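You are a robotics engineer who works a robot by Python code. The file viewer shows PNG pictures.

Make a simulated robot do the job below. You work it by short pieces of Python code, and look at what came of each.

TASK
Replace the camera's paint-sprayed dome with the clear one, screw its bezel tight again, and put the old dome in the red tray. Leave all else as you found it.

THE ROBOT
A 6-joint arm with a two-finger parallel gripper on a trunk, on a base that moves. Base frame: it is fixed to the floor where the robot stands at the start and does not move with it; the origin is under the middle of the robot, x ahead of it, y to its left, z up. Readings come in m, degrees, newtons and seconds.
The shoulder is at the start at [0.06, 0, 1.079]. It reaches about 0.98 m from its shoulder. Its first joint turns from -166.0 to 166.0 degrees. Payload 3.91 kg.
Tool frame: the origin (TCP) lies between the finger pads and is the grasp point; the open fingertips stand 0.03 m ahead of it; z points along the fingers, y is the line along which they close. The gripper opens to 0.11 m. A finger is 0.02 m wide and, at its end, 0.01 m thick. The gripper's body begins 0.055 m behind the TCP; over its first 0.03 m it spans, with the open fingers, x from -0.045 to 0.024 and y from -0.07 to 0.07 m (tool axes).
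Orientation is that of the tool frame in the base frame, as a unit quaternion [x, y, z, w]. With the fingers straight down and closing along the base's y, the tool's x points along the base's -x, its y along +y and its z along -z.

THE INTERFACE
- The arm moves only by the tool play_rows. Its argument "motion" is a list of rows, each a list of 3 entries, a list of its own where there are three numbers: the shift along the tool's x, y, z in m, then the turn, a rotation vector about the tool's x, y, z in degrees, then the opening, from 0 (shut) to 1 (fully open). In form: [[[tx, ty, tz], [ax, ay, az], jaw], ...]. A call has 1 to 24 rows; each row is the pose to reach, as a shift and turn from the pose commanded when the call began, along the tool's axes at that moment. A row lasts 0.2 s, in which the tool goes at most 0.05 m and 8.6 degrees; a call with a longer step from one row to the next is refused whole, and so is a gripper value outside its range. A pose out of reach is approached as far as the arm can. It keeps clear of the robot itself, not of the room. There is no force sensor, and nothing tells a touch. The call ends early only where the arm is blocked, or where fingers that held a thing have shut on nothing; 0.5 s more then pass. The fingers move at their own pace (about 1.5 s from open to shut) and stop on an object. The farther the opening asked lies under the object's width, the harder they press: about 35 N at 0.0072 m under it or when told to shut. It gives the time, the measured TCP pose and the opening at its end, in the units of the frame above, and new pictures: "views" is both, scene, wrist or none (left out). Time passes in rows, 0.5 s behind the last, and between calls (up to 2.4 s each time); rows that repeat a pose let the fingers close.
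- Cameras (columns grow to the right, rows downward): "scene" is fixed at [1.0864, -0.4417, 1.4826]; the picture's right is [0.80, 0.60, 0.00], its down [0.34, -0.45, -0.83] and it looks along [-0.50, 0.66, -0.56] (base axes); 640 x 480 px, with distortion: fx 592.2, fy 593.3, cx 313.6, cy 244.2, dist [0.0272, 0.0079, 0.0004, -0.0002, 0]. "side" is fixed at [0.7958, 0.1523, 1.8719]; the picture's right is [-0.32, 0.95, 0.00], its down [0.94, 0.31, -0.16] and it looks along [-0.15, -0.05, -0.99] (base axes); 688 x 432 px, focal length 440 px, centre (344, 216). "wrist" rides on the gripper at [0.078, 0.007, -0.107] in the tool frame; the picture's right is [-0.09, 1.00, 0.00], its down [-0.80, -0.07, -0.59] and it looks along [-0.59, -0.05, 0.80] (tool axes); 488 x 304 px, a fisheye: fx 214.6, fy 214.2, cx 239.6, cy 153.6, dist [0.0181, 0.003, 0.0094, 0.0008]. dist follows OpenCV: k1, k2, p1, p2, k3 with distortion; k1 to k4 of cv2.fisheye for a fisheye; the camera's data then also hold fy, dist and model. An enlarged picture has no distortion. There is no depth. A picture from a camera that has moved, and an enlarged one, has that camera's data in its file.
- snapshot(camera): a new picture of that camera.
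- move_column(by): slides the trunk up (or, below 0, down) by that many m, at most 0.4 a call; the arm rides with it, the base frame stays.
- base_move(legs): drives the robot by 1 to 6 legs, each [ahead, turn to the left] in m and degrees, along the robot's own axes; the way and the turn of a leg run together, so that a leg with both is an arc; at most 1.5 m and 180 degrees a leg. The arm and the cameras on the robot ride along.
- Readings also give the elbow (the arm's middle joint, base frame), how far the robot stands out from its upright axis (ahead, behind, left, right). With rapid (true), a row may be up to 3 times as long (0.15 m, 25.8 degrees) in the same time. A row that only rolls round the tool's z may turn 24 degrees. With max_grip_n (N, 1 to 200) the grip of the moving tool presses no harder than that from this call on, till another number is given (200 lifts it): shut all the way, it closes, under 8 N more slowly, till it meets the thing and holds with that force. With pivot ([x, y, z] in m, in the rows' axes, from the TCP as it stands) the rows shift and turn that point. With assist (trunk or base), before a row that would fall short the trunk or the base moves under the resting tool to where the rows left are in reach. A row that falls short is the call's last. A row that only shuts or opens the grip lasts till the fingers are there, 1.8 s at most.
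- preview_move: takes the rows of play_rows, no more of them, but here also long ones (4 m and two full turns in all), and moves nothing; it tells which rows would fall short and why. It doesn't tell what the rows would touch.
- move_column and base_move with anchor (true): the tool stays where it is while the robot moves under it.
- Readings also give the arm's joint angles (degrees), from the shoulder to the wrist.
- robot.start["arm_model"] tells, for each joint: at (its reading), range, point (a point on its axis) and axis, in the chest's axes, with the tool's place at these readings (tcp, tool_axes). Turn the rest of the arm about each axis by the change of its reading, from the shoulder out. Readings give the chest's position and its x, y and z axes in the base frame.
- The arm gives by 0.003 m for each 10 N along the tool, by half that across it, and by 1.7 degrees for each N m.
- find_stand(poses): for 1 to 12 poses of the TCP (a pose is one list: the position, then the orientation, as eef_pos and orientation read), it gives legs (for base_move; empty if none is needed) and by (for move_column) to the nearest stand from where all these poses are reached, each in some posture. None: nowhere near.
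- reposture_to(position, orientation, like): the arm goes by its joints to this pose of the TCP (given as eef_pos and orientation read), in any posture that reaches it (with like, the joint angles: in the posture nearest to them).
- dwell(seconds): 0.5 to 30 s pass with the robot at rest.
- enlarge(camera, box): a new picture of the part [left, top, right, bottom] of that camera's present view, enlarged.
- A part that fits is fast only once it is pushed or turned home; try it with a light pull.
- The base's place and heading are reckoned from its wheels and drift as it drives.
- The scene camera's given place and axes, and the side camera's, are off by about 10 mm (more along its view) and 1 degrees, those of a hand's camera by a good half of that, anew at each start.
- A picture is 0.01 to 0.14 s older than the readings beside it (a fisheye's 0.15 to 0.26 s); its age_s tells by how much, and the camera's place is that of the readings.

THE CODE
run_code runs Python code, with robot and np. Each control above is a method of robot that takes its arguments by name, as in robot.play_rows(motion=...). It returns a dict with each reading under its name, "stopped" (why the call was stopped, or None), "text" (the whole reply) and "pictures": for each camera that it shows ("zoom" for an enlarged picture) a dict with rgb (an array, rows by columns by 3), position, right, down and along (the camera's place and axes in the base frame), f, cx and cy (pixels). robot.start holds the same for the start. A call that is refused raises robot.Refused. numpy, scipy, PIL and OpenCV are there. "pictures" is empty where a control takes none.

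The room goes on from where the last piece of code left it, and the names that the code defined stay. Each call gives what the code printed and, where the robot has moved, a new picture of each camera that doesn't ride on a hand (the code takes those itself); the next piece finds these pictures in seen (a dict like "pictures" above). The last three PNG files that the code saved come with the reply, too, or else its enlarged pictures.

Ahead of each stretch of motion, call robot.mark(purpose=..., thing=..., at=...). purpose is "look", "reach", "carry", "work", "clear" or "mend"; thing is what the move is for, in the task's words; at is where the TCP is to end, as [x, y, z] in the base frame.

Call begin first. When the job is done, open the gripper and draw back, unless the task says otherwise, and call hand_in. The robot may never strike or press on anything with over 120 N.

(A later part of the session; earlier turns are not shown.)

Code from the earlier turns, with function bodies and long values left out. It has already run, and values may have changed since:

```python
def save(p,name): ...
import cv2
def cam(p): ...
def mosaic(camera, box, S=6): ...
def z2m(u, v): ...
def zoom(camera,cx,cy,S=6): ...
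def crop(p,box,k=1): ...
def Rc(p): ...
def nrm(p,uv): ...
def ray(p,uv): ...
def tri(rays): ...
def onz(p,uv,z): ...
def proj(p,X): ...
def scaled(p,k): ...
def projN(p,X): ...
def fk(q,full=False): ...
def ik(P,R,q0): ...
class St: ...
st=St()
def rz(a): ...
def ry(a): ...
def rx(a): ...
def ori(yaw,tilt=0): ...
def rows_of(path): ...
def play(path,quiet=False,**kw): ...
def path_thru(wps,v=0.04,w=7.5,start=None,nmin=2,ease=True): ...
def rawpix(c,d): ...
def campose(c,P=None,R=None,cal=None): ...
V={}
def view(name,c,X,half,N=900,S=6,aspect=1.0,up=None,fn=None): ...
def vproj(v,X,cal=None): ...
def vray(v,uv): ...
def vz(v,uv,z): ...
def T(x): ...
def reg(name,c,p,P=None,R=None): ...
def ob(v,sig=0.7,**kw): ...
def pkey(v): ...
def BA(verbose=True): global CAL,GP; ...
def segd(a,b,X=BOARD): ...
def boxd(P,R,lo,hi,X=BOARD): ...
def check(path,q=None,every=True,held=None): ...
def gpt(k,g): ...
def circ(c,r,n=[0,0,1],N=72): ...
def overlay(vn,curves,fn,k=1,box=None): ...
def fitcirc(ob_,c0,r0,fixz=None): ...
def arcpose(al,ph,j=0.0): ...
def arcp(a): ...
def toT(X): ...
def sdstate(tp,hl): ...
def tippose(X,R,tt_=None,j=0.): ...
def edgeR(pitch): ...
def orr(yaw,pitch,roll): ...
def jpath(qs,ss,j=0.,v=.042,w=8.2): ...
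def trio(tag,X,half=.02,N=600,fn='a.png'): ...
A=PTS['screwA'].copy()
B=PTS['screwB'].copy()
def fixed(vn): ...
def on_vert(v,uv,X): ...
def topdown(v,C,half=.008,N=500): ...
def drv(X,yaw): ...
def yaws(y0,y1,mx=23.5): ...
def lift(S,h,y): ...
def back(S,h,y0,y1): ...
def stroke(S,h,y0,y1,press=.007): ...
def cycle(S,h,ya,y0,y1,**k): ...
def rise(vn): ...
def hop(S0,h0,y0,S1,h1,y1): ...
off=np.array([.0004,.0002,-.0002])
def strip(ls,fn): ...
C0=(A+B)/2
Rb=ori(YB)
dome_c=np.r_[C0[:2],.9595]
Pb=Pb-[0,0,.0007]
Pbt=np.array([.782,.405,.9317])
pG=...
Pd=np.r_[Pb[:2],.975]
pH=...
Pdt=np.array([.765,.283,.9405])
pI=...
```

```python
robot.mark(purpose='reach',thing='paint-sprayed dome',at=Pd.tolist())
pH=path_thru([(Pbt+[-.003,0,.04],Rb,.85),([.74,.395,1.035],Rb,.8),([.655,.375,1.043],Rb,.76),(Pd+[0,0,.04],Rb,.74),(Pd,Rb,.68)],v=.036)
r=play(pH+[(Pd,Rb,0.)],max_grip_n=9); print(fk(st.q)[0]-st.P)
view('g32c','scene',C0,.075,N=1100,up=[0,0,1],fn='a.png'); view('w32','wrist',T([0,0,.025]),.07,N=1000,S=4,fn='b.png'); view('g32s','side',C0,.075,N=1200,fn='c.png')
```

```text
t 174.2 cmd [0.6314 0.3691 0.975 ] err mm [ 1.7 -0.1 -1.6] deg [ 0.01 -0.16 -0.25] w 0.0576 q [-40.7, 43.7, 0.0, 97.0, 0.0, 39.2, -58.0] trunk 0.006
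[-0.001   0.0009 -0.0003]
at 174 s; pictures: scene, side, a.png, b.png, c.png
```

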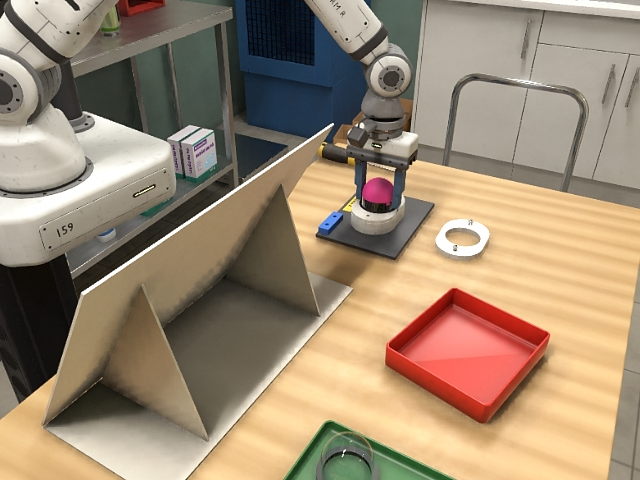

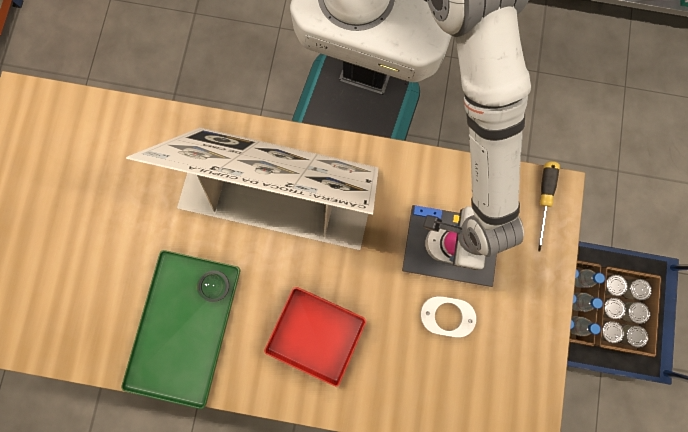

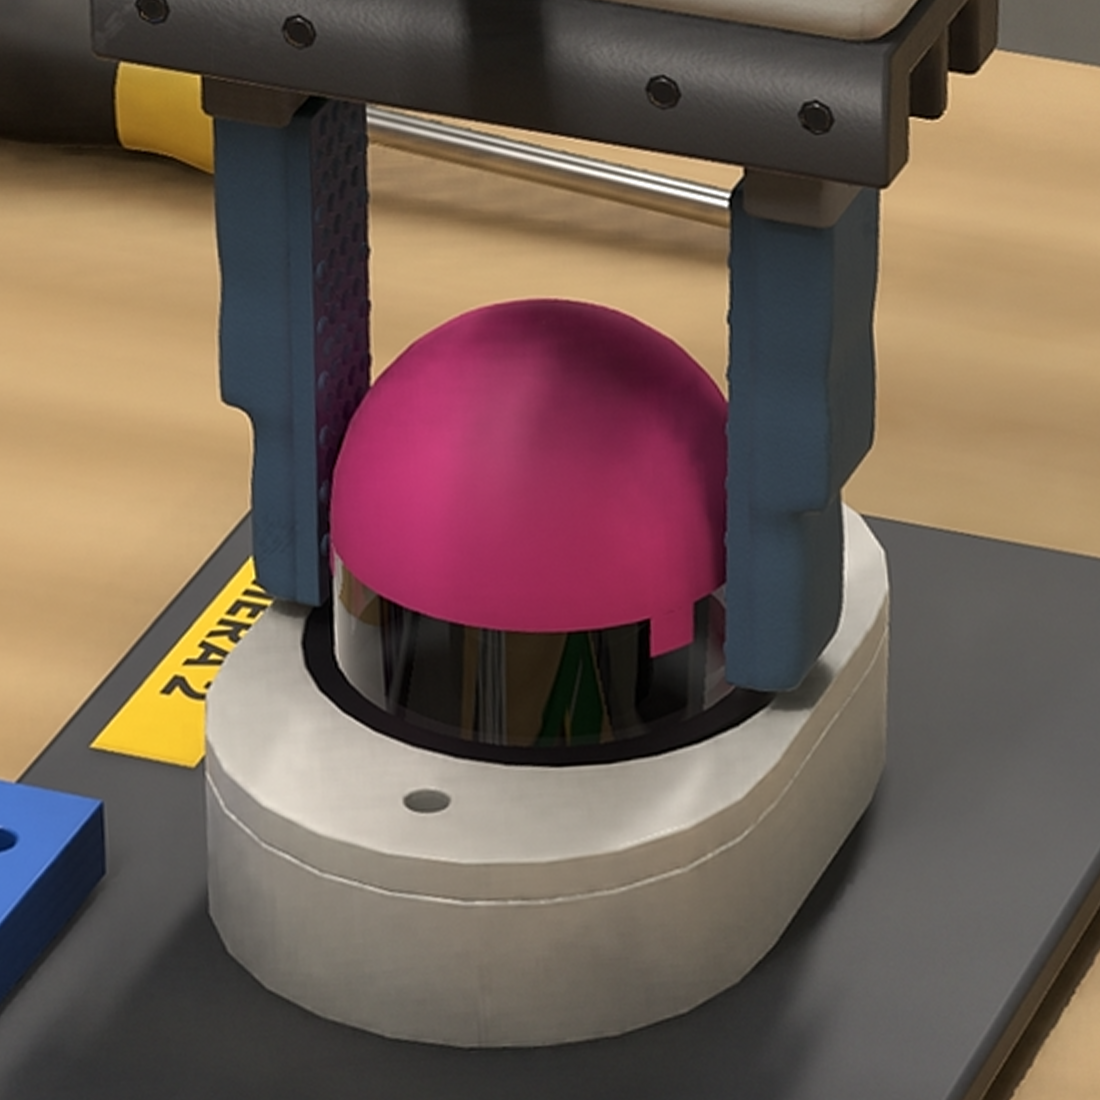

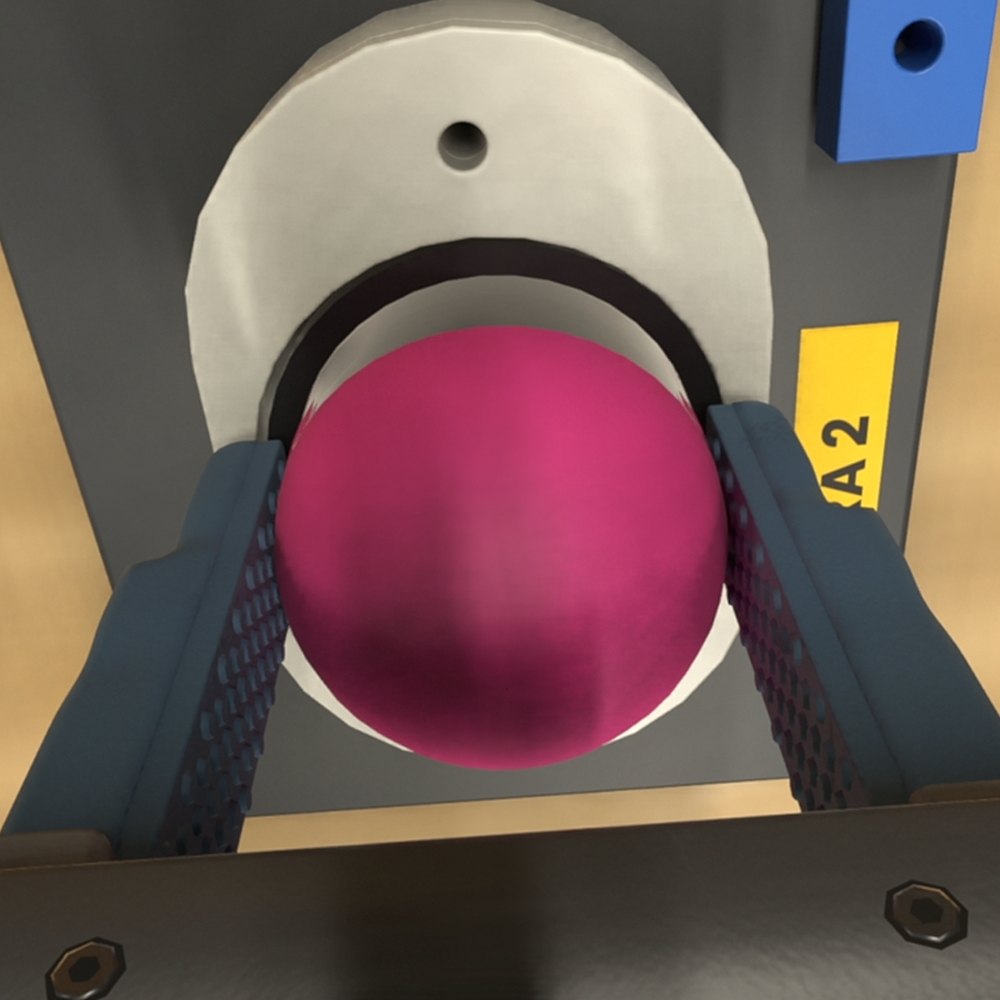

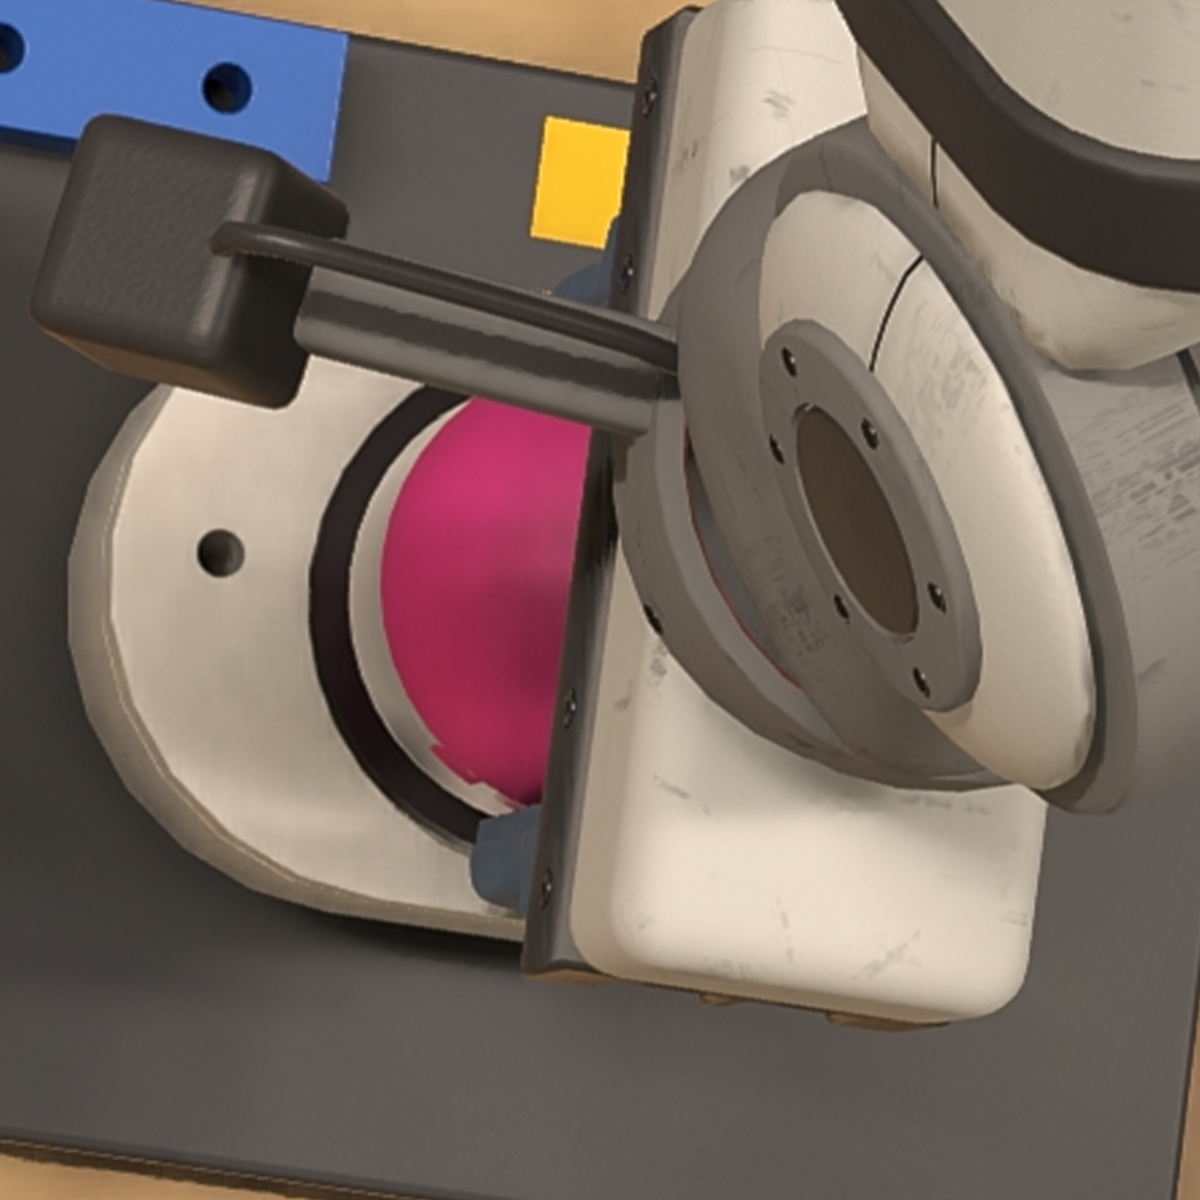

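```python
Pdt=np.array([.765,.283,.941])
pI=path_thru([(Pd+[.001,0,.02],Rb,0.),(Pd+[.001,0,.052],Rb,0.),(Pd+[.014,-.008,.072],Rb,0.),([.70,.325,1.05],Rb,0.),(Pdt+[-.008,.005,.06],Rb,0.),(Pdt+[0,0,.004],Rb,0.)],v=.03)+[(Pdt+[0,0,.001],Rb,0.),(Pdt,Rb,0.)]
robot.mark(purpose='carry',thing='paint-sprayed dome',at=Pdt.tolist())
r=play(pI); print(fk(st.q)[0]-st.P)
view('g33c','scene',[.70,.32,.94],.13,N=1400,aspect=.7,up=[0,0,1],fn='a.png'); view('cd_s','side',[.885,-.095,.91],.05,N=800,fn='b.png'); view('cd_c','scene',[.885,-.095,.93],.05,N=800,up=[0,0,1],fn='c.png')
```

```text
t 177.3 cmd [0.765 0.283 0.941] err mm [ 2.5 -0.1 -1.2] deg [ 0.    0.   -0.25] w 0.0576 q [-26.6, 54.0, 0.0, 81.4, 0.0, 44.5, -72.1] trunk 0.006
[0.001  0.0003 0.0006]
at 177 s; pictures: scene, side, a.png, b.png, c.png
```

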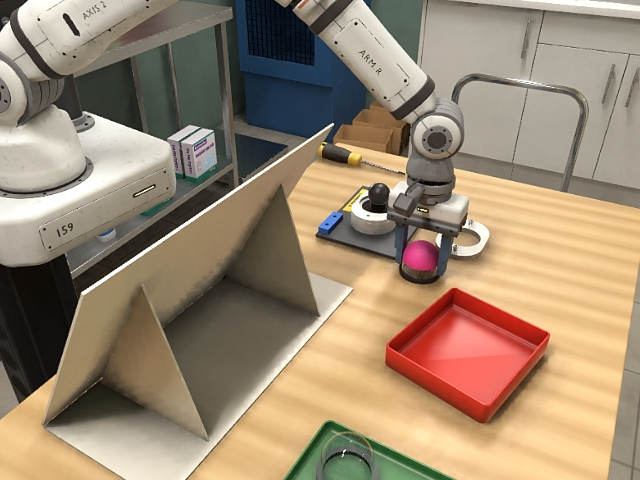

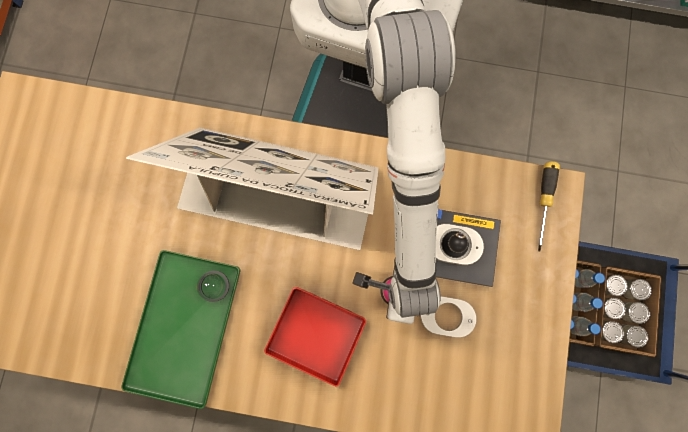

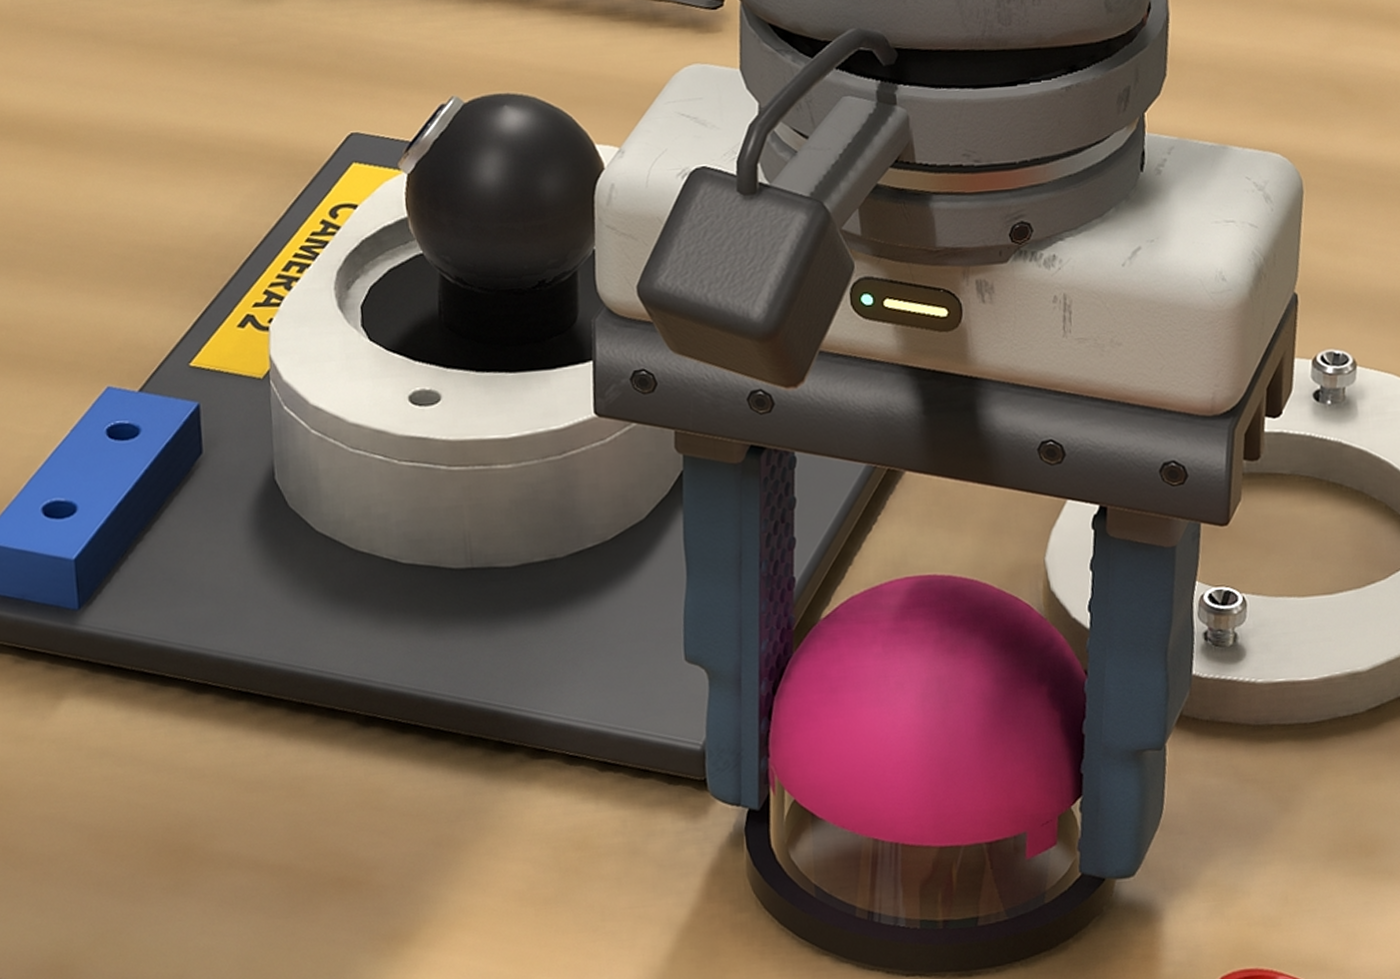

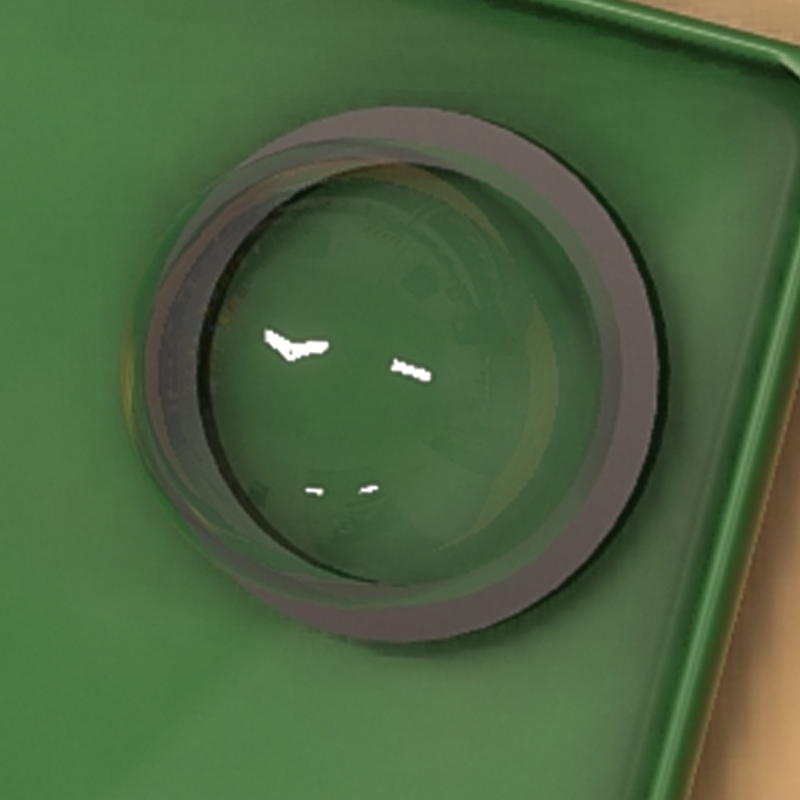

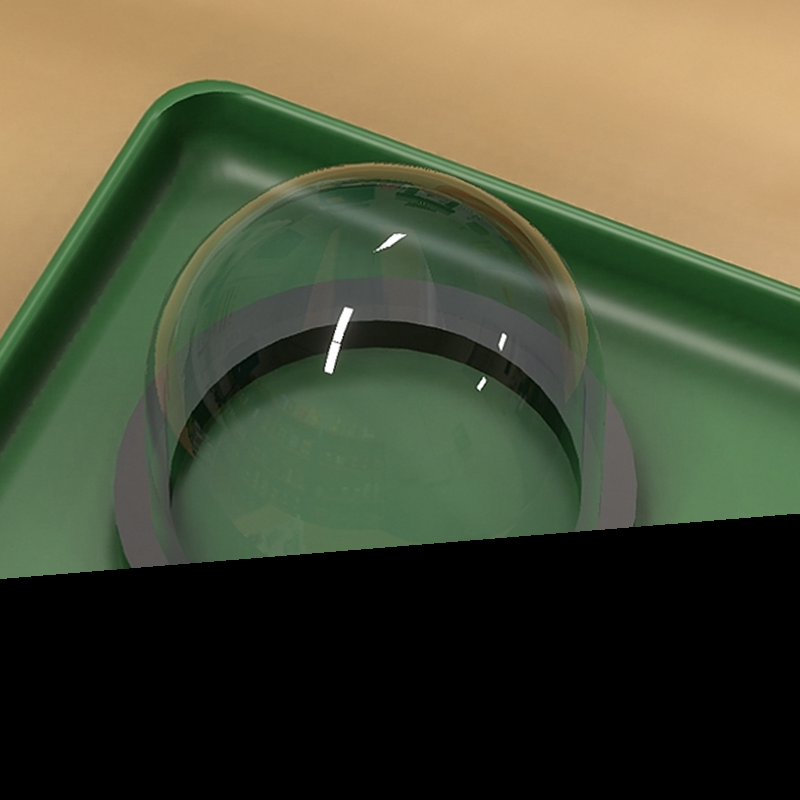

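```python
x,e=fitcirc({'cd_s':[(400,106),(658,372),(400,641),(145,372),(585,187),(583,557)],'cd_c':[(115,495),(637,490),(375,278)]},[.885,-.095,.909],.033); print(x,e)
Pc_=np.r_[x[:2],x[2]+.0345]; Rc_=ori(52)
pJ=path_thru([(Pdt+[.002,-.003,.055],Rb,.72),([.83,.17,1.06],ori(82),.72),([.875,-.03,1.045],ori(60),.72),(Pc_+[0,0,.05],Rc_,.7),(Pc_,Rc_,.66)],v=.042,start=(st.P,st.R,.72))
q=check(pJ); print(robot.preview_move(motion=rows_of(pJ))['text'])
```

```text
[ 0.8819 -0.0962  0.9107  0.0333] [ 0.12  0.08  0.08 -0.1   0.06 -0.36 -0.1   0.24 -0.02  0.  ]
[0.765 0.283 0.956] [-27.  53.  82.  -0.  46. -72.] fore,wrist,upper,hand,held,ik [0.107 0.15  0.276 0.104 1.    0.   ]
[0.767 0.281 0.99 ] [-26.  49.  82.  -0.  49. -72.] fore,wrist,upper,hand,held,ik [0.124 0.149 0.296 0.091 1.    0.   ]
[0.779 0.262 1.024] [-24.  47.  80.  -0.  53. -69.] fore,wrist,upper,hand,held,ik [0.138 0.146 0.31  0.075 1.    0.   ]
[0.799 0.231 1.044] [-21.  46.  78.   0.  55. -68.] fore,wrist,upper,hand,held,ik [0.149 0.147 0.311 0.064 1.    0.   ]
[0.818 0.196 1.056] [-18.  46.  76.  -0.  58. -68.] fore,wrist,upper,hand,held,ik [0.162 0.156 0.308 0.072 1.    0.   ]
[0.834 0.158 1.06 ] [-14.  47.  74.   0.  59. -67.] fore,wrist,upper,hand,held,ik [0.17  0.167 0.303 0.082 1.    0.   ]
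[0.846 0.118 1.059] [-10.  47.  74.  -0.  59. -66.] fore,wrist,upper,hand,held,ik [0.172 0.175 0.299 0.09  1.    0.   ]
[0.856 0.077 1.057] [ -7.  48.  73.  -0.  59. -65.] fore,wrist,upper,hand,held,ik [0.172 0.181 0.294 0.096 1.    0.   ]
[0.864 0.037 1.053] [ -3.  49.  71.  -0.  60. -64.] fore,wrist,upper,hand,held,ik [0.171 0.185 0.287 0.101 1.    0.   ]
[ 0.871 -0.004  1.049] [  0.  50.  70.  -0.  60. -63.] fore,wrist,upper,hand,held,ik [0.168 0.188 0.28  0.105 1.    0.   ]
[ 0.877 -0.045  1.041] [  4.  52.  68.  -0.  60. -62.] fore,wrist,upper,hand,held,ik [0.161 0.189 0.27  0.105 1.    0.   ]
[ 0.88  -0.081  1.02 ] [  7.  54.  66.   0.  59. -62.] fore,wrist,upper,hand,held,ik [0.146 0.19  0.254 0.103 1.    0.   ]
[ 0.882 -0.096  0.983] [  8.  58.  65.   0.  57. -60.] fore,wrist,upper,hand,held,ik [0.122 0.189 0.232 0.111 1.    0.   ]
[ 0.882 -0.096  0.956] [  8.  60.  65.  -0.  54. -60.] fore,wrist,upper,hand,held,ik [0.106 0.19  0.216 0.103 1.    0.   ]
[ 0.882 -0.096  0.945] [  8.  61.  65.  -0.  54. -60.] fore,wrist,upper,hand,held,ik [0.1   0.19  0.209 0.1   1.    0.   ]
n 15 min clear [0.1   0.146 0.209 0.064 1.   ] ik 0.0 qmin [-27.  46.  65.  -0.  46. -72.] qmax [  8.  61.  82.   0.  60. -60.]
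every row is in reach
at 177 s; pictures: scene, side
```

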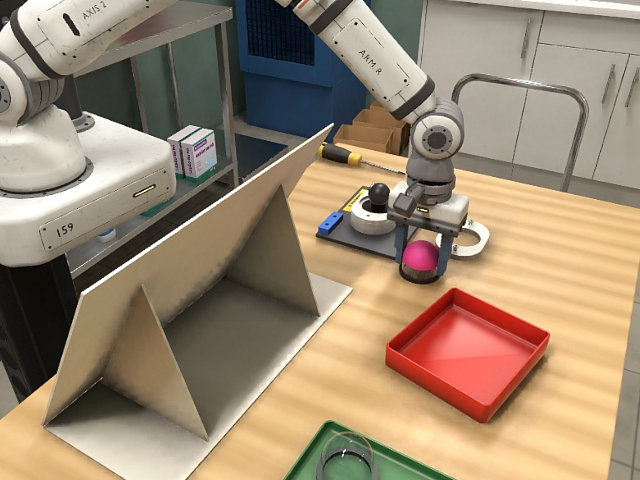

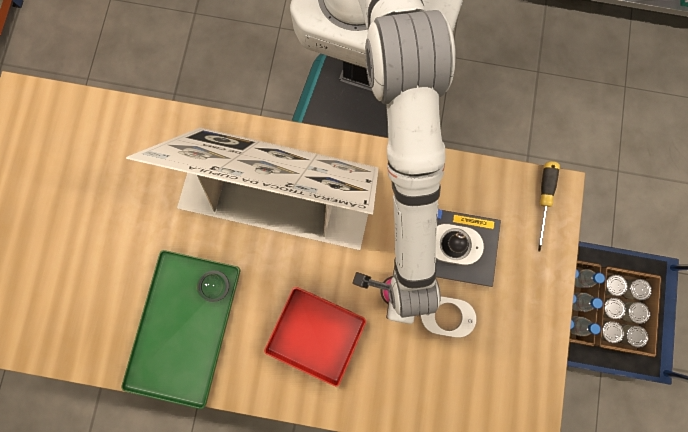

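```python
robot.mark(purpose='clear',thing='paint-sprayed dome',at=st.P.tolist())
r=play([(st.P,st.R,.72)])
robot.mark(purpose='reach',thing='clear dome',at=Pc_.tolist())
pJ=path_thru([(Pdt+[.002,-.003,.055],Rb,.72),([.83,.17,1.06],ori(82),.72),([.875,-.04,1.05],ori(60),.72),(Pc_+[0,0,.055],Rc_,.7),(Pc_,Rc_,.66)],v=.042)
r=play(pJ); print(fk(st.q)[0]-st.P)
view('w34','wrist',T([0,0,.025]),.07,N=1000,S=4,fn='a.png')
```

```text
t 178.1 cmd [0.765 0.283 0.941] err mm [ 5.3 -1.4 -1.4] deg [ 0.14 -0.72 -0.25] w 0.0782 q [-26.5, 54.0, 0.0, 81.4, -0.3, 44.0, -72.0] trunk 0.006
t 181.8 cmd [ 0.8819 -0.0962  0.9452] err mm [-0.2 -0.2 -0.1] deg [ 0.1   0.05 -0.05] w 0.0737 q [8.0, 60.9, 0.0, 65.6, 0.1, 53.5, -60.2] trunk 0.006
[-0.0008  0.0006  0.0007]
at 182 s; pictures: scene, side, a.png
```

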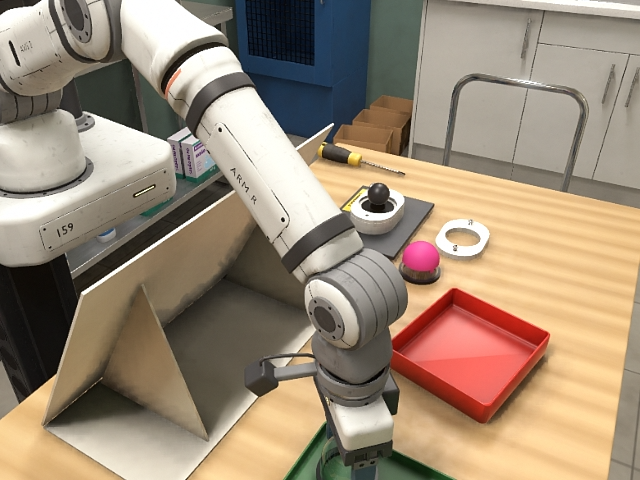

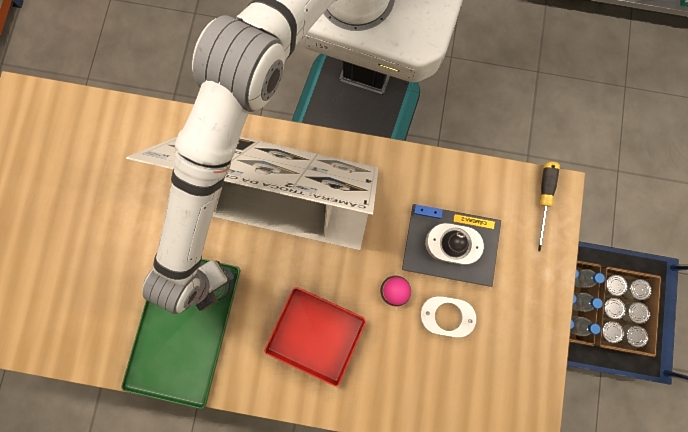

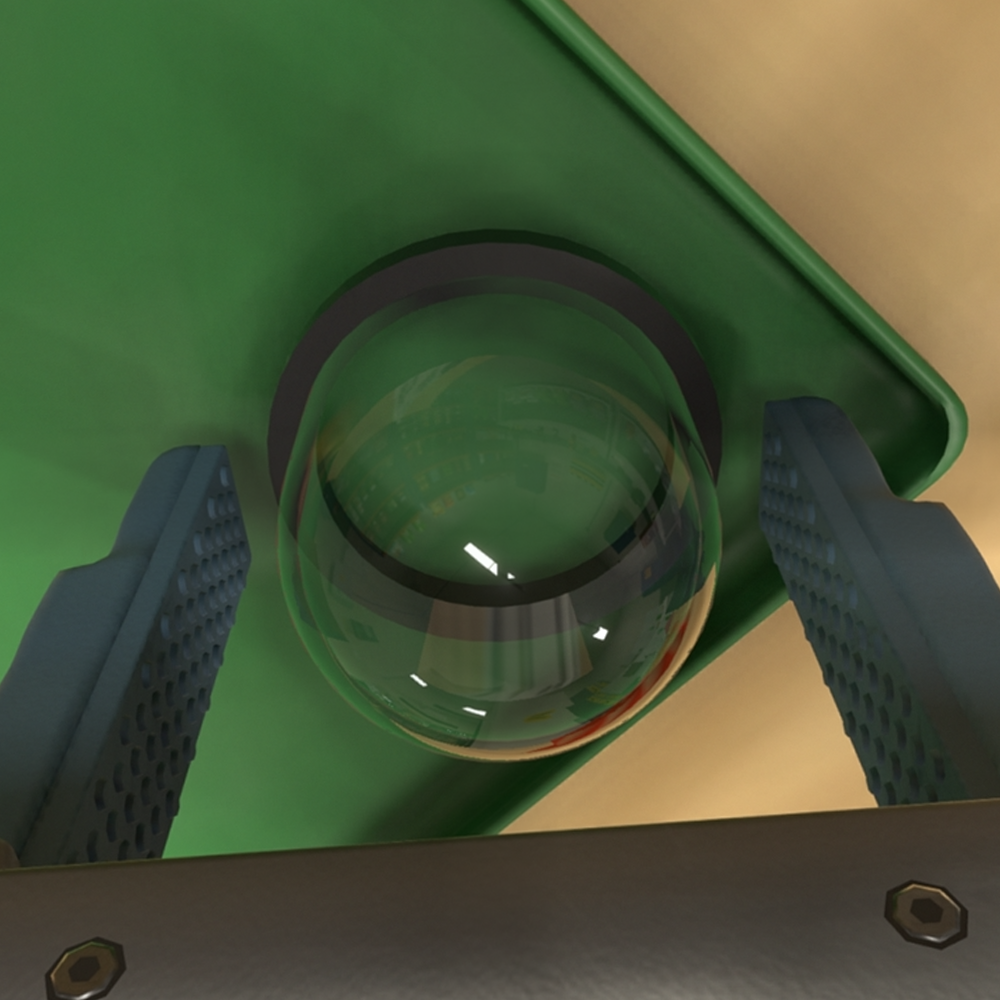

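```python
view('g35s','side',C0,.075,N=1200,fn='a.png')
def shift(a,b,box):
    l,t,r_,bb=box; m_=cv2.matchTemplate(V[b]['rgb'][max(t-20,0):bb+20,max(l-20,0):r_+20],V[a]['rgb'][t:bb,l:r_],cv2.TM_CCOEFF_NORMED); y,x=np.unravel_index(m_.argmax(),m_.shape); return int(x-min(l,20)),int(y-min(t,20)),round(float(m_.max()),2)
print(shift('ref_s','g35s',(170,40,380,200)),shift('ref_s','g35s',(900,190,1170,340)))
print(vz('c1',(89,913),.912))
view('g35s2','side',[.775,.345,.91],.14,N=1200,fn='b.png')
```

```text
(8, -13, 1.0) (6, -2, 0.99)
[0.7207 0.282  0.912 ]
at 182 s; pictures: a.png, b.png
```

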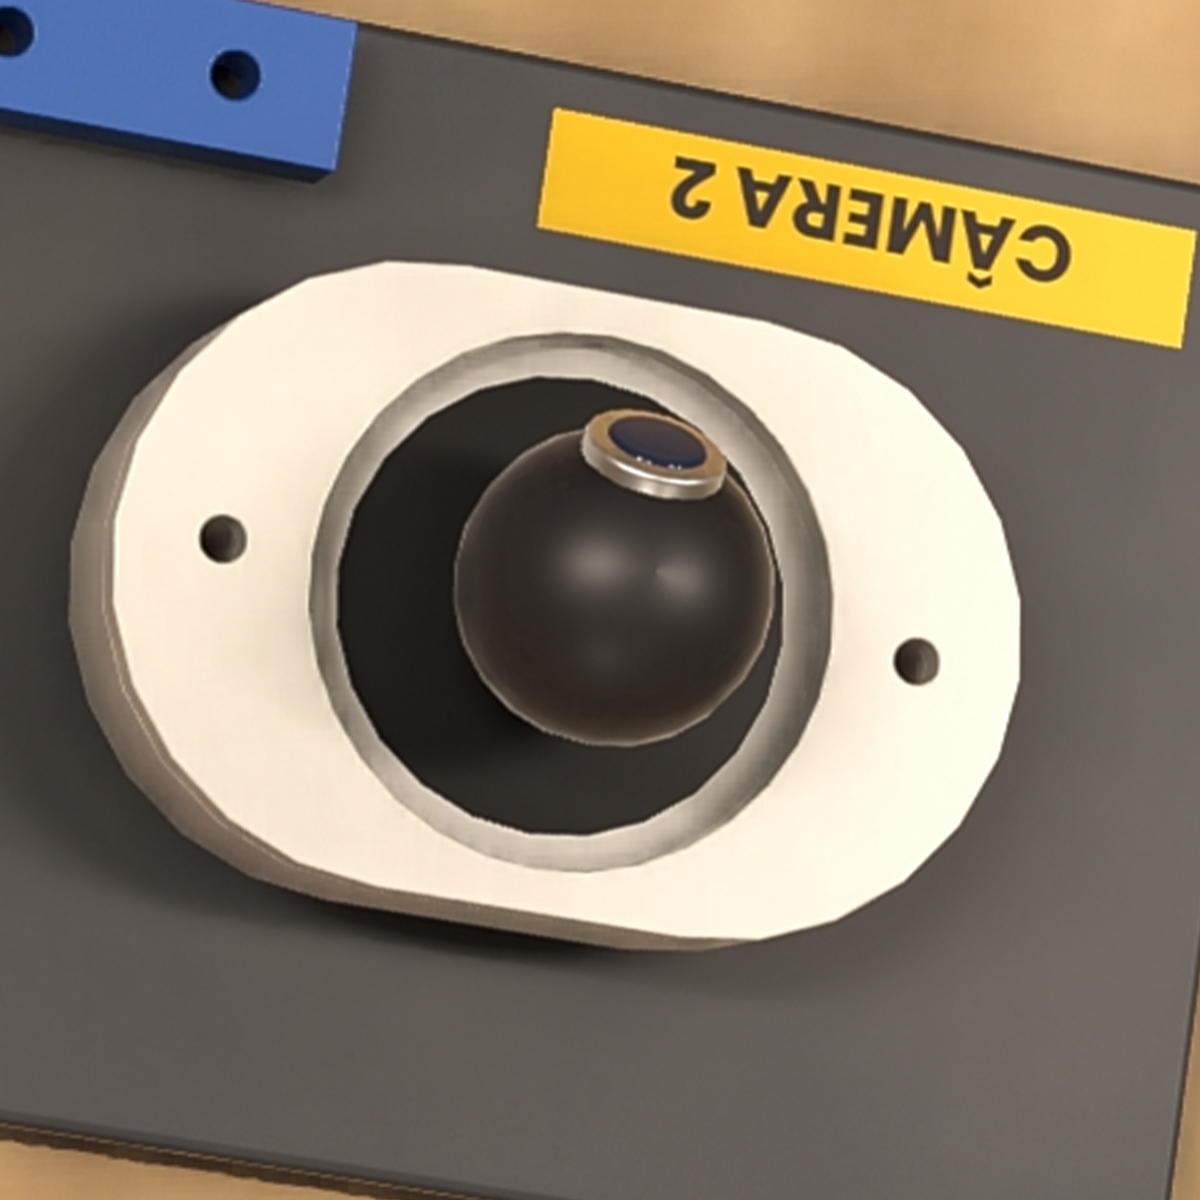

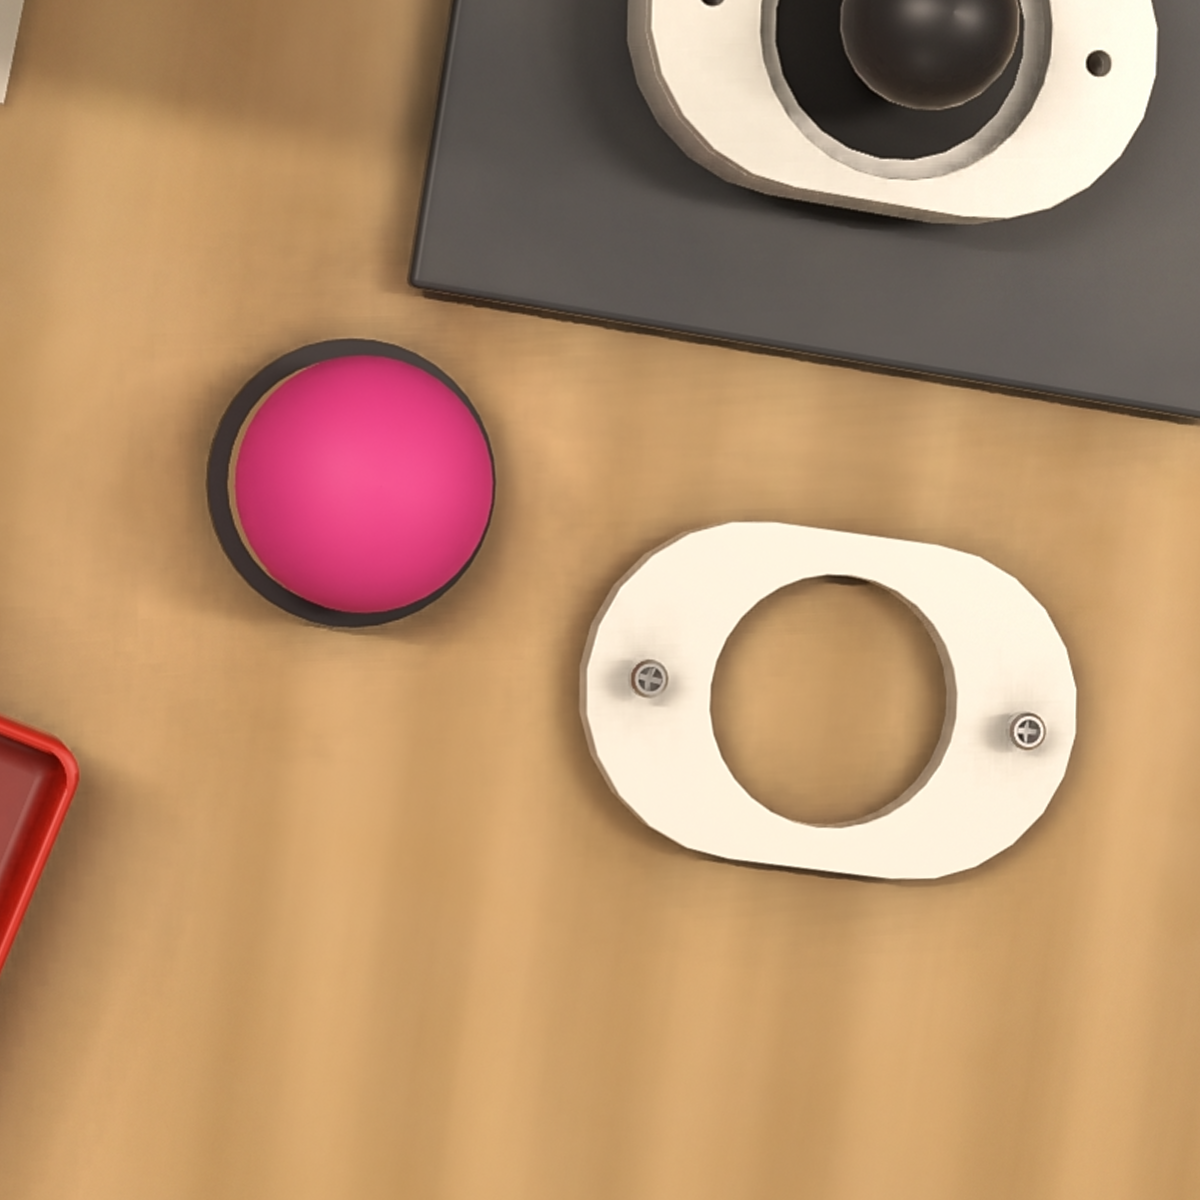

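```python
ZS=.9413
bias=A-vz('g32s',(220,553.5),ZS); print(bias)
A0,B0=A.copy(),B.copy()
A=vz('g35s',(222.5,538.5),ZS)+bias*[0,0,1]; B=vz('g35s',(916.5,661.5),ZS)+bias*[0,0,1]; C1=(A+B)/2; YB1=np.degrees(np.arctan2(*(B-A)[1::-1])); print(A,B,C1-C0,YB1,np.linalg.norm(A-B))
print(fitcirc({'g35s':[(308,600),(570,332),(833,602),(575,871)]},C1,.034,fixz=ZS))
Rb1=ori(YB1)
robot.mark(purpose='reach',thing='clear dome',at=Pc_.tolist())
r=play([(st.P,st.R,0.)],max_grip_n=10)
view('w35','wrist',T([0,0,.025]),.07,N=1000,S=4)
Pd1=np.r_[C1[:2]-off[:2],.975]
pK=path_thru([(Pc_+[0,.005,.05],ori(54),0.),([.86,.04,1.06],ori(68),0.),([.80,.24,1.075],ori(88),0.),([.70,.35,1.07],ori(96),0.),(Pd1+[0.003,0,.075],Rb1,0.),(Pd1+[0,0,.06],Rb1,0.)],v=.04)
pK+=[(Pd1+[0,0,z],Rb1,0.) for z in (.048,.034,.021,.013,.0095)]
q=check(pK,every=False); print(np.array([p[0] for p in pK[-10:]])-Pd1)
assert .055<r['width']<.06
robot.mark(purpose='carry',thing='clear dome',at=Pd1.tolist())
r=play(pK); print(fk(st.q)[0]-st.P)
view('g36c','scene',C1+[0,0,-.005],.05,N=1100,up=[0,0,1],fn='a.png'); view('w36','wrist',T([0,0,.025]),.07,N=1000,S=4,fn='b.png'); view('g36s','side',C1+[0,0,-.01],.05,N=1000,fn='c.png')
```

```text
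[-0.0001  0.0003  0.0134]
[0.637  0.3236 0.9547] [0.6243 0.4146 0.9547] [-0.0011 -0.0003 -0.0001] 97.94562867256926 0.09184575340714923
(array([0.6306, 0.369 , 0.9413, 0.0343]), array([ 0.04, -0.04,  0.04, -0.04,  0.  ]))
t 183.6 cmd [ 0.8819 -0.0962  0.9452] err mm [-0.7 -0.4  0.6] deg [-0.05  0.1   0.1 ] w 0.0569 q [8.0, 61.0, 0.0, 65.4, 0.0, 53.7, -60.2] trunk 0.006
n 24 min clear [0.108 0.152 0.218 0.067 1.   ] ik 0.0 qmin [-41.  37.  65.  -0.  40. -66.] qmax [  8.  60.  97.   0.  60. -57.]
[[ 0.089  -0.0302  0.0965]
 [ 0.0551 -0.0132  0.0933]
 [ 0.0192 -0.003   0.0851]
 [ 0.0013  0.      0.0695]
 [ 0.      0.      0.06  ]
 [ 0.      0.      0.048 ]
 [ 0.      0.      0.034 ]
 [ 0.      0.      0.021 ]
 [ 0.      0.      0.013 ]
 [ 0.      0.      0.0095]]
t 188.8 cmd [0.6302 0.3689 0.9845] err mm [ 3.1 -0.5 -1.8] deg [ 0.31  0.18 -0.08] w 0.0569 q [-40.5, 42.7, 0.0, 97.1, 0.4, 40.1, -57.9] trunk 0.006
[ 0.0005  0.     -0.0004]
at 189 s; pictures: scene, side, a.png, b.png, c.png
```

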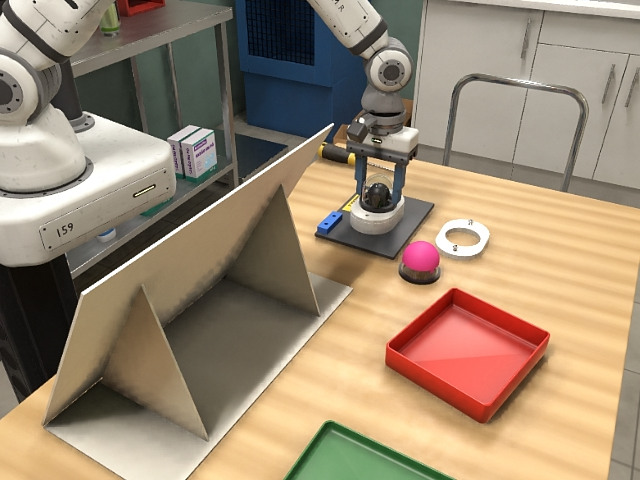

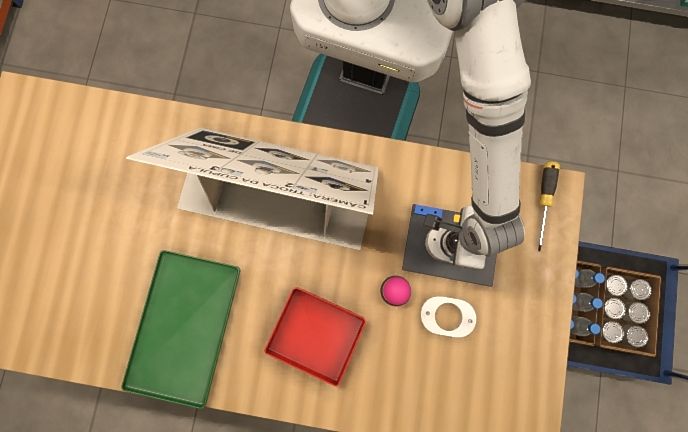

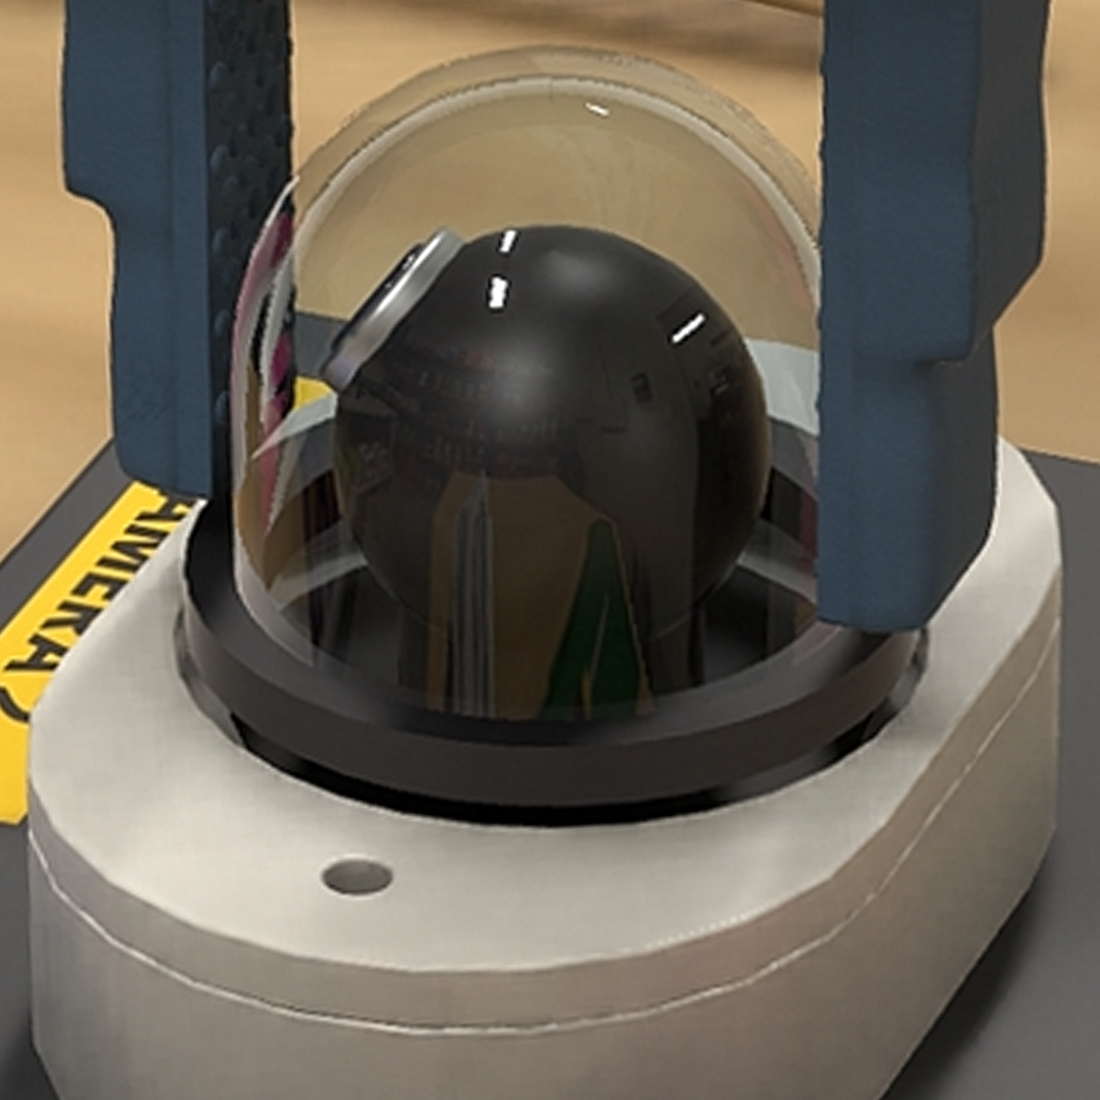

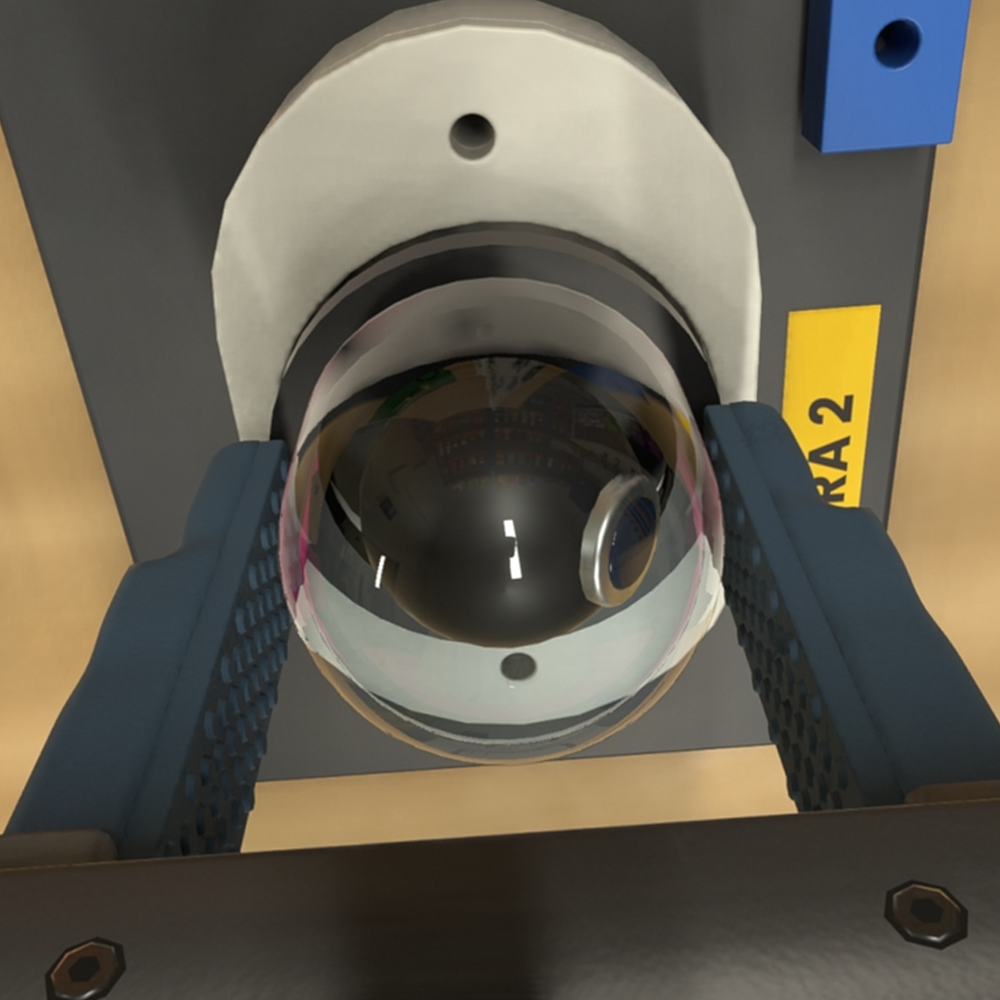

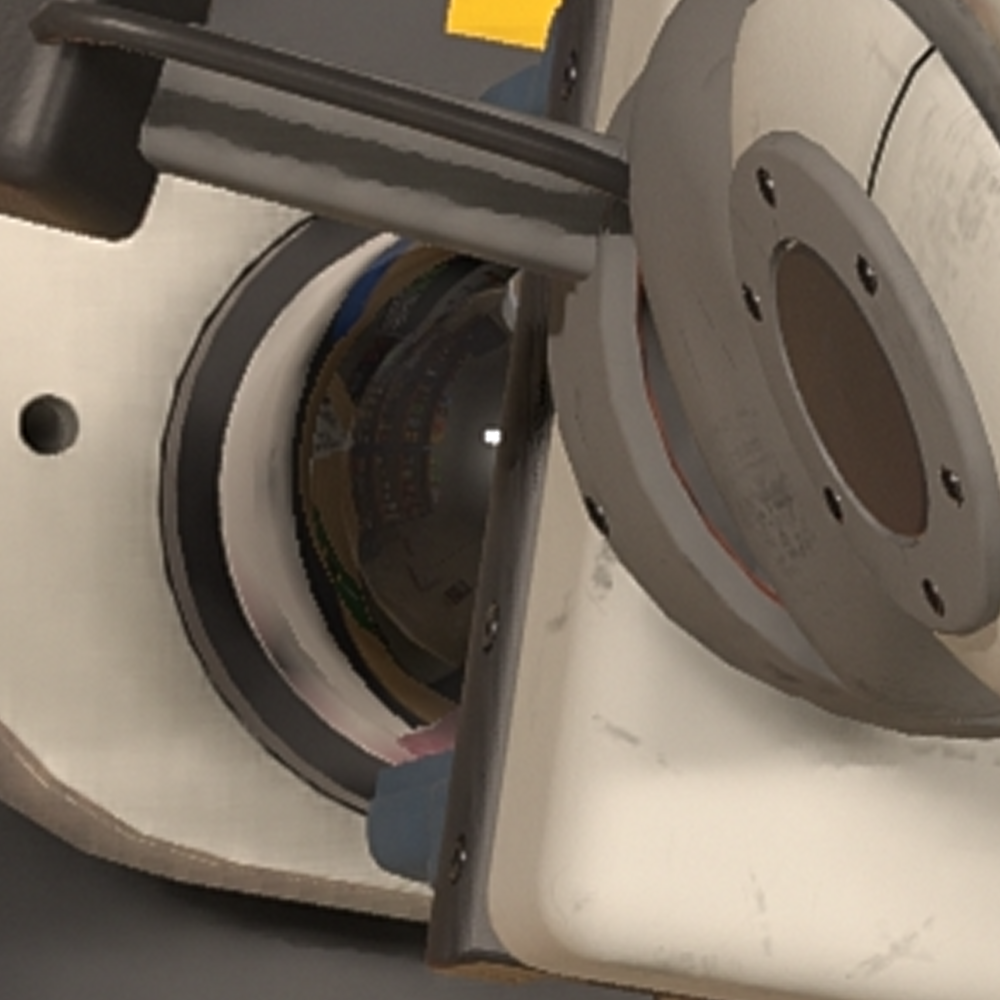

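```python
x,e=fitcirc({'g36c':[(184,560),(550,744),(340,706),(760,708)],'g36s':[(176,490),(215,335),(310,226),(235,682),(350,786)]},[.63,.369,.95],.033); print(x-np.r_[C1[:2],0,0],e)
dxy=np.r_[C1[:2]-x[:2],0]; assert np.linalg.norm(dxy)<.0015
zt_=st.P[2]-(x[2]-.9409)-.0005; print(zt_)
P_=st.P+dxy
robot.mark(purpose='carry',thing='clear dome',at=[P_[0],P_[1],zt_])
r=play([(np.r_[P_[:2],zt_+z],Rb1,0.) for z in (.008,.005,.002,0)]); print(fk(st.q)[0]-st.P)
view('g37c','scene',C1+[0,0,-.005],.05,N=1100,up=[0,0,1],fn='a.png'); view('w37','wrist',T([0,0,.025]),.07,N=1000,S=4,fn='b.png')
```

```text
[ 0.0006 -0.0011  0.9496  0.033 ] [ 0.15  0.4  -0.43 -0.05  0.07 -0.02 -0.03  0.04 -0.14  0.  ]
0.9752582050493442
t 190.0 cmd [0.6297 0.37   0.9753] err mm [ 2.3 -0.6  0.4] deg [ 0.31  0.18 -0.08] w 0.0569 q [-40.6, 43.6, 0.0, 97.0, 0.4, 39.3, -57.8] trunk 0.006
[ 0.0008 -0.      0.0004]
at 190 s; pictures: scene, side, a.png, b.png
```

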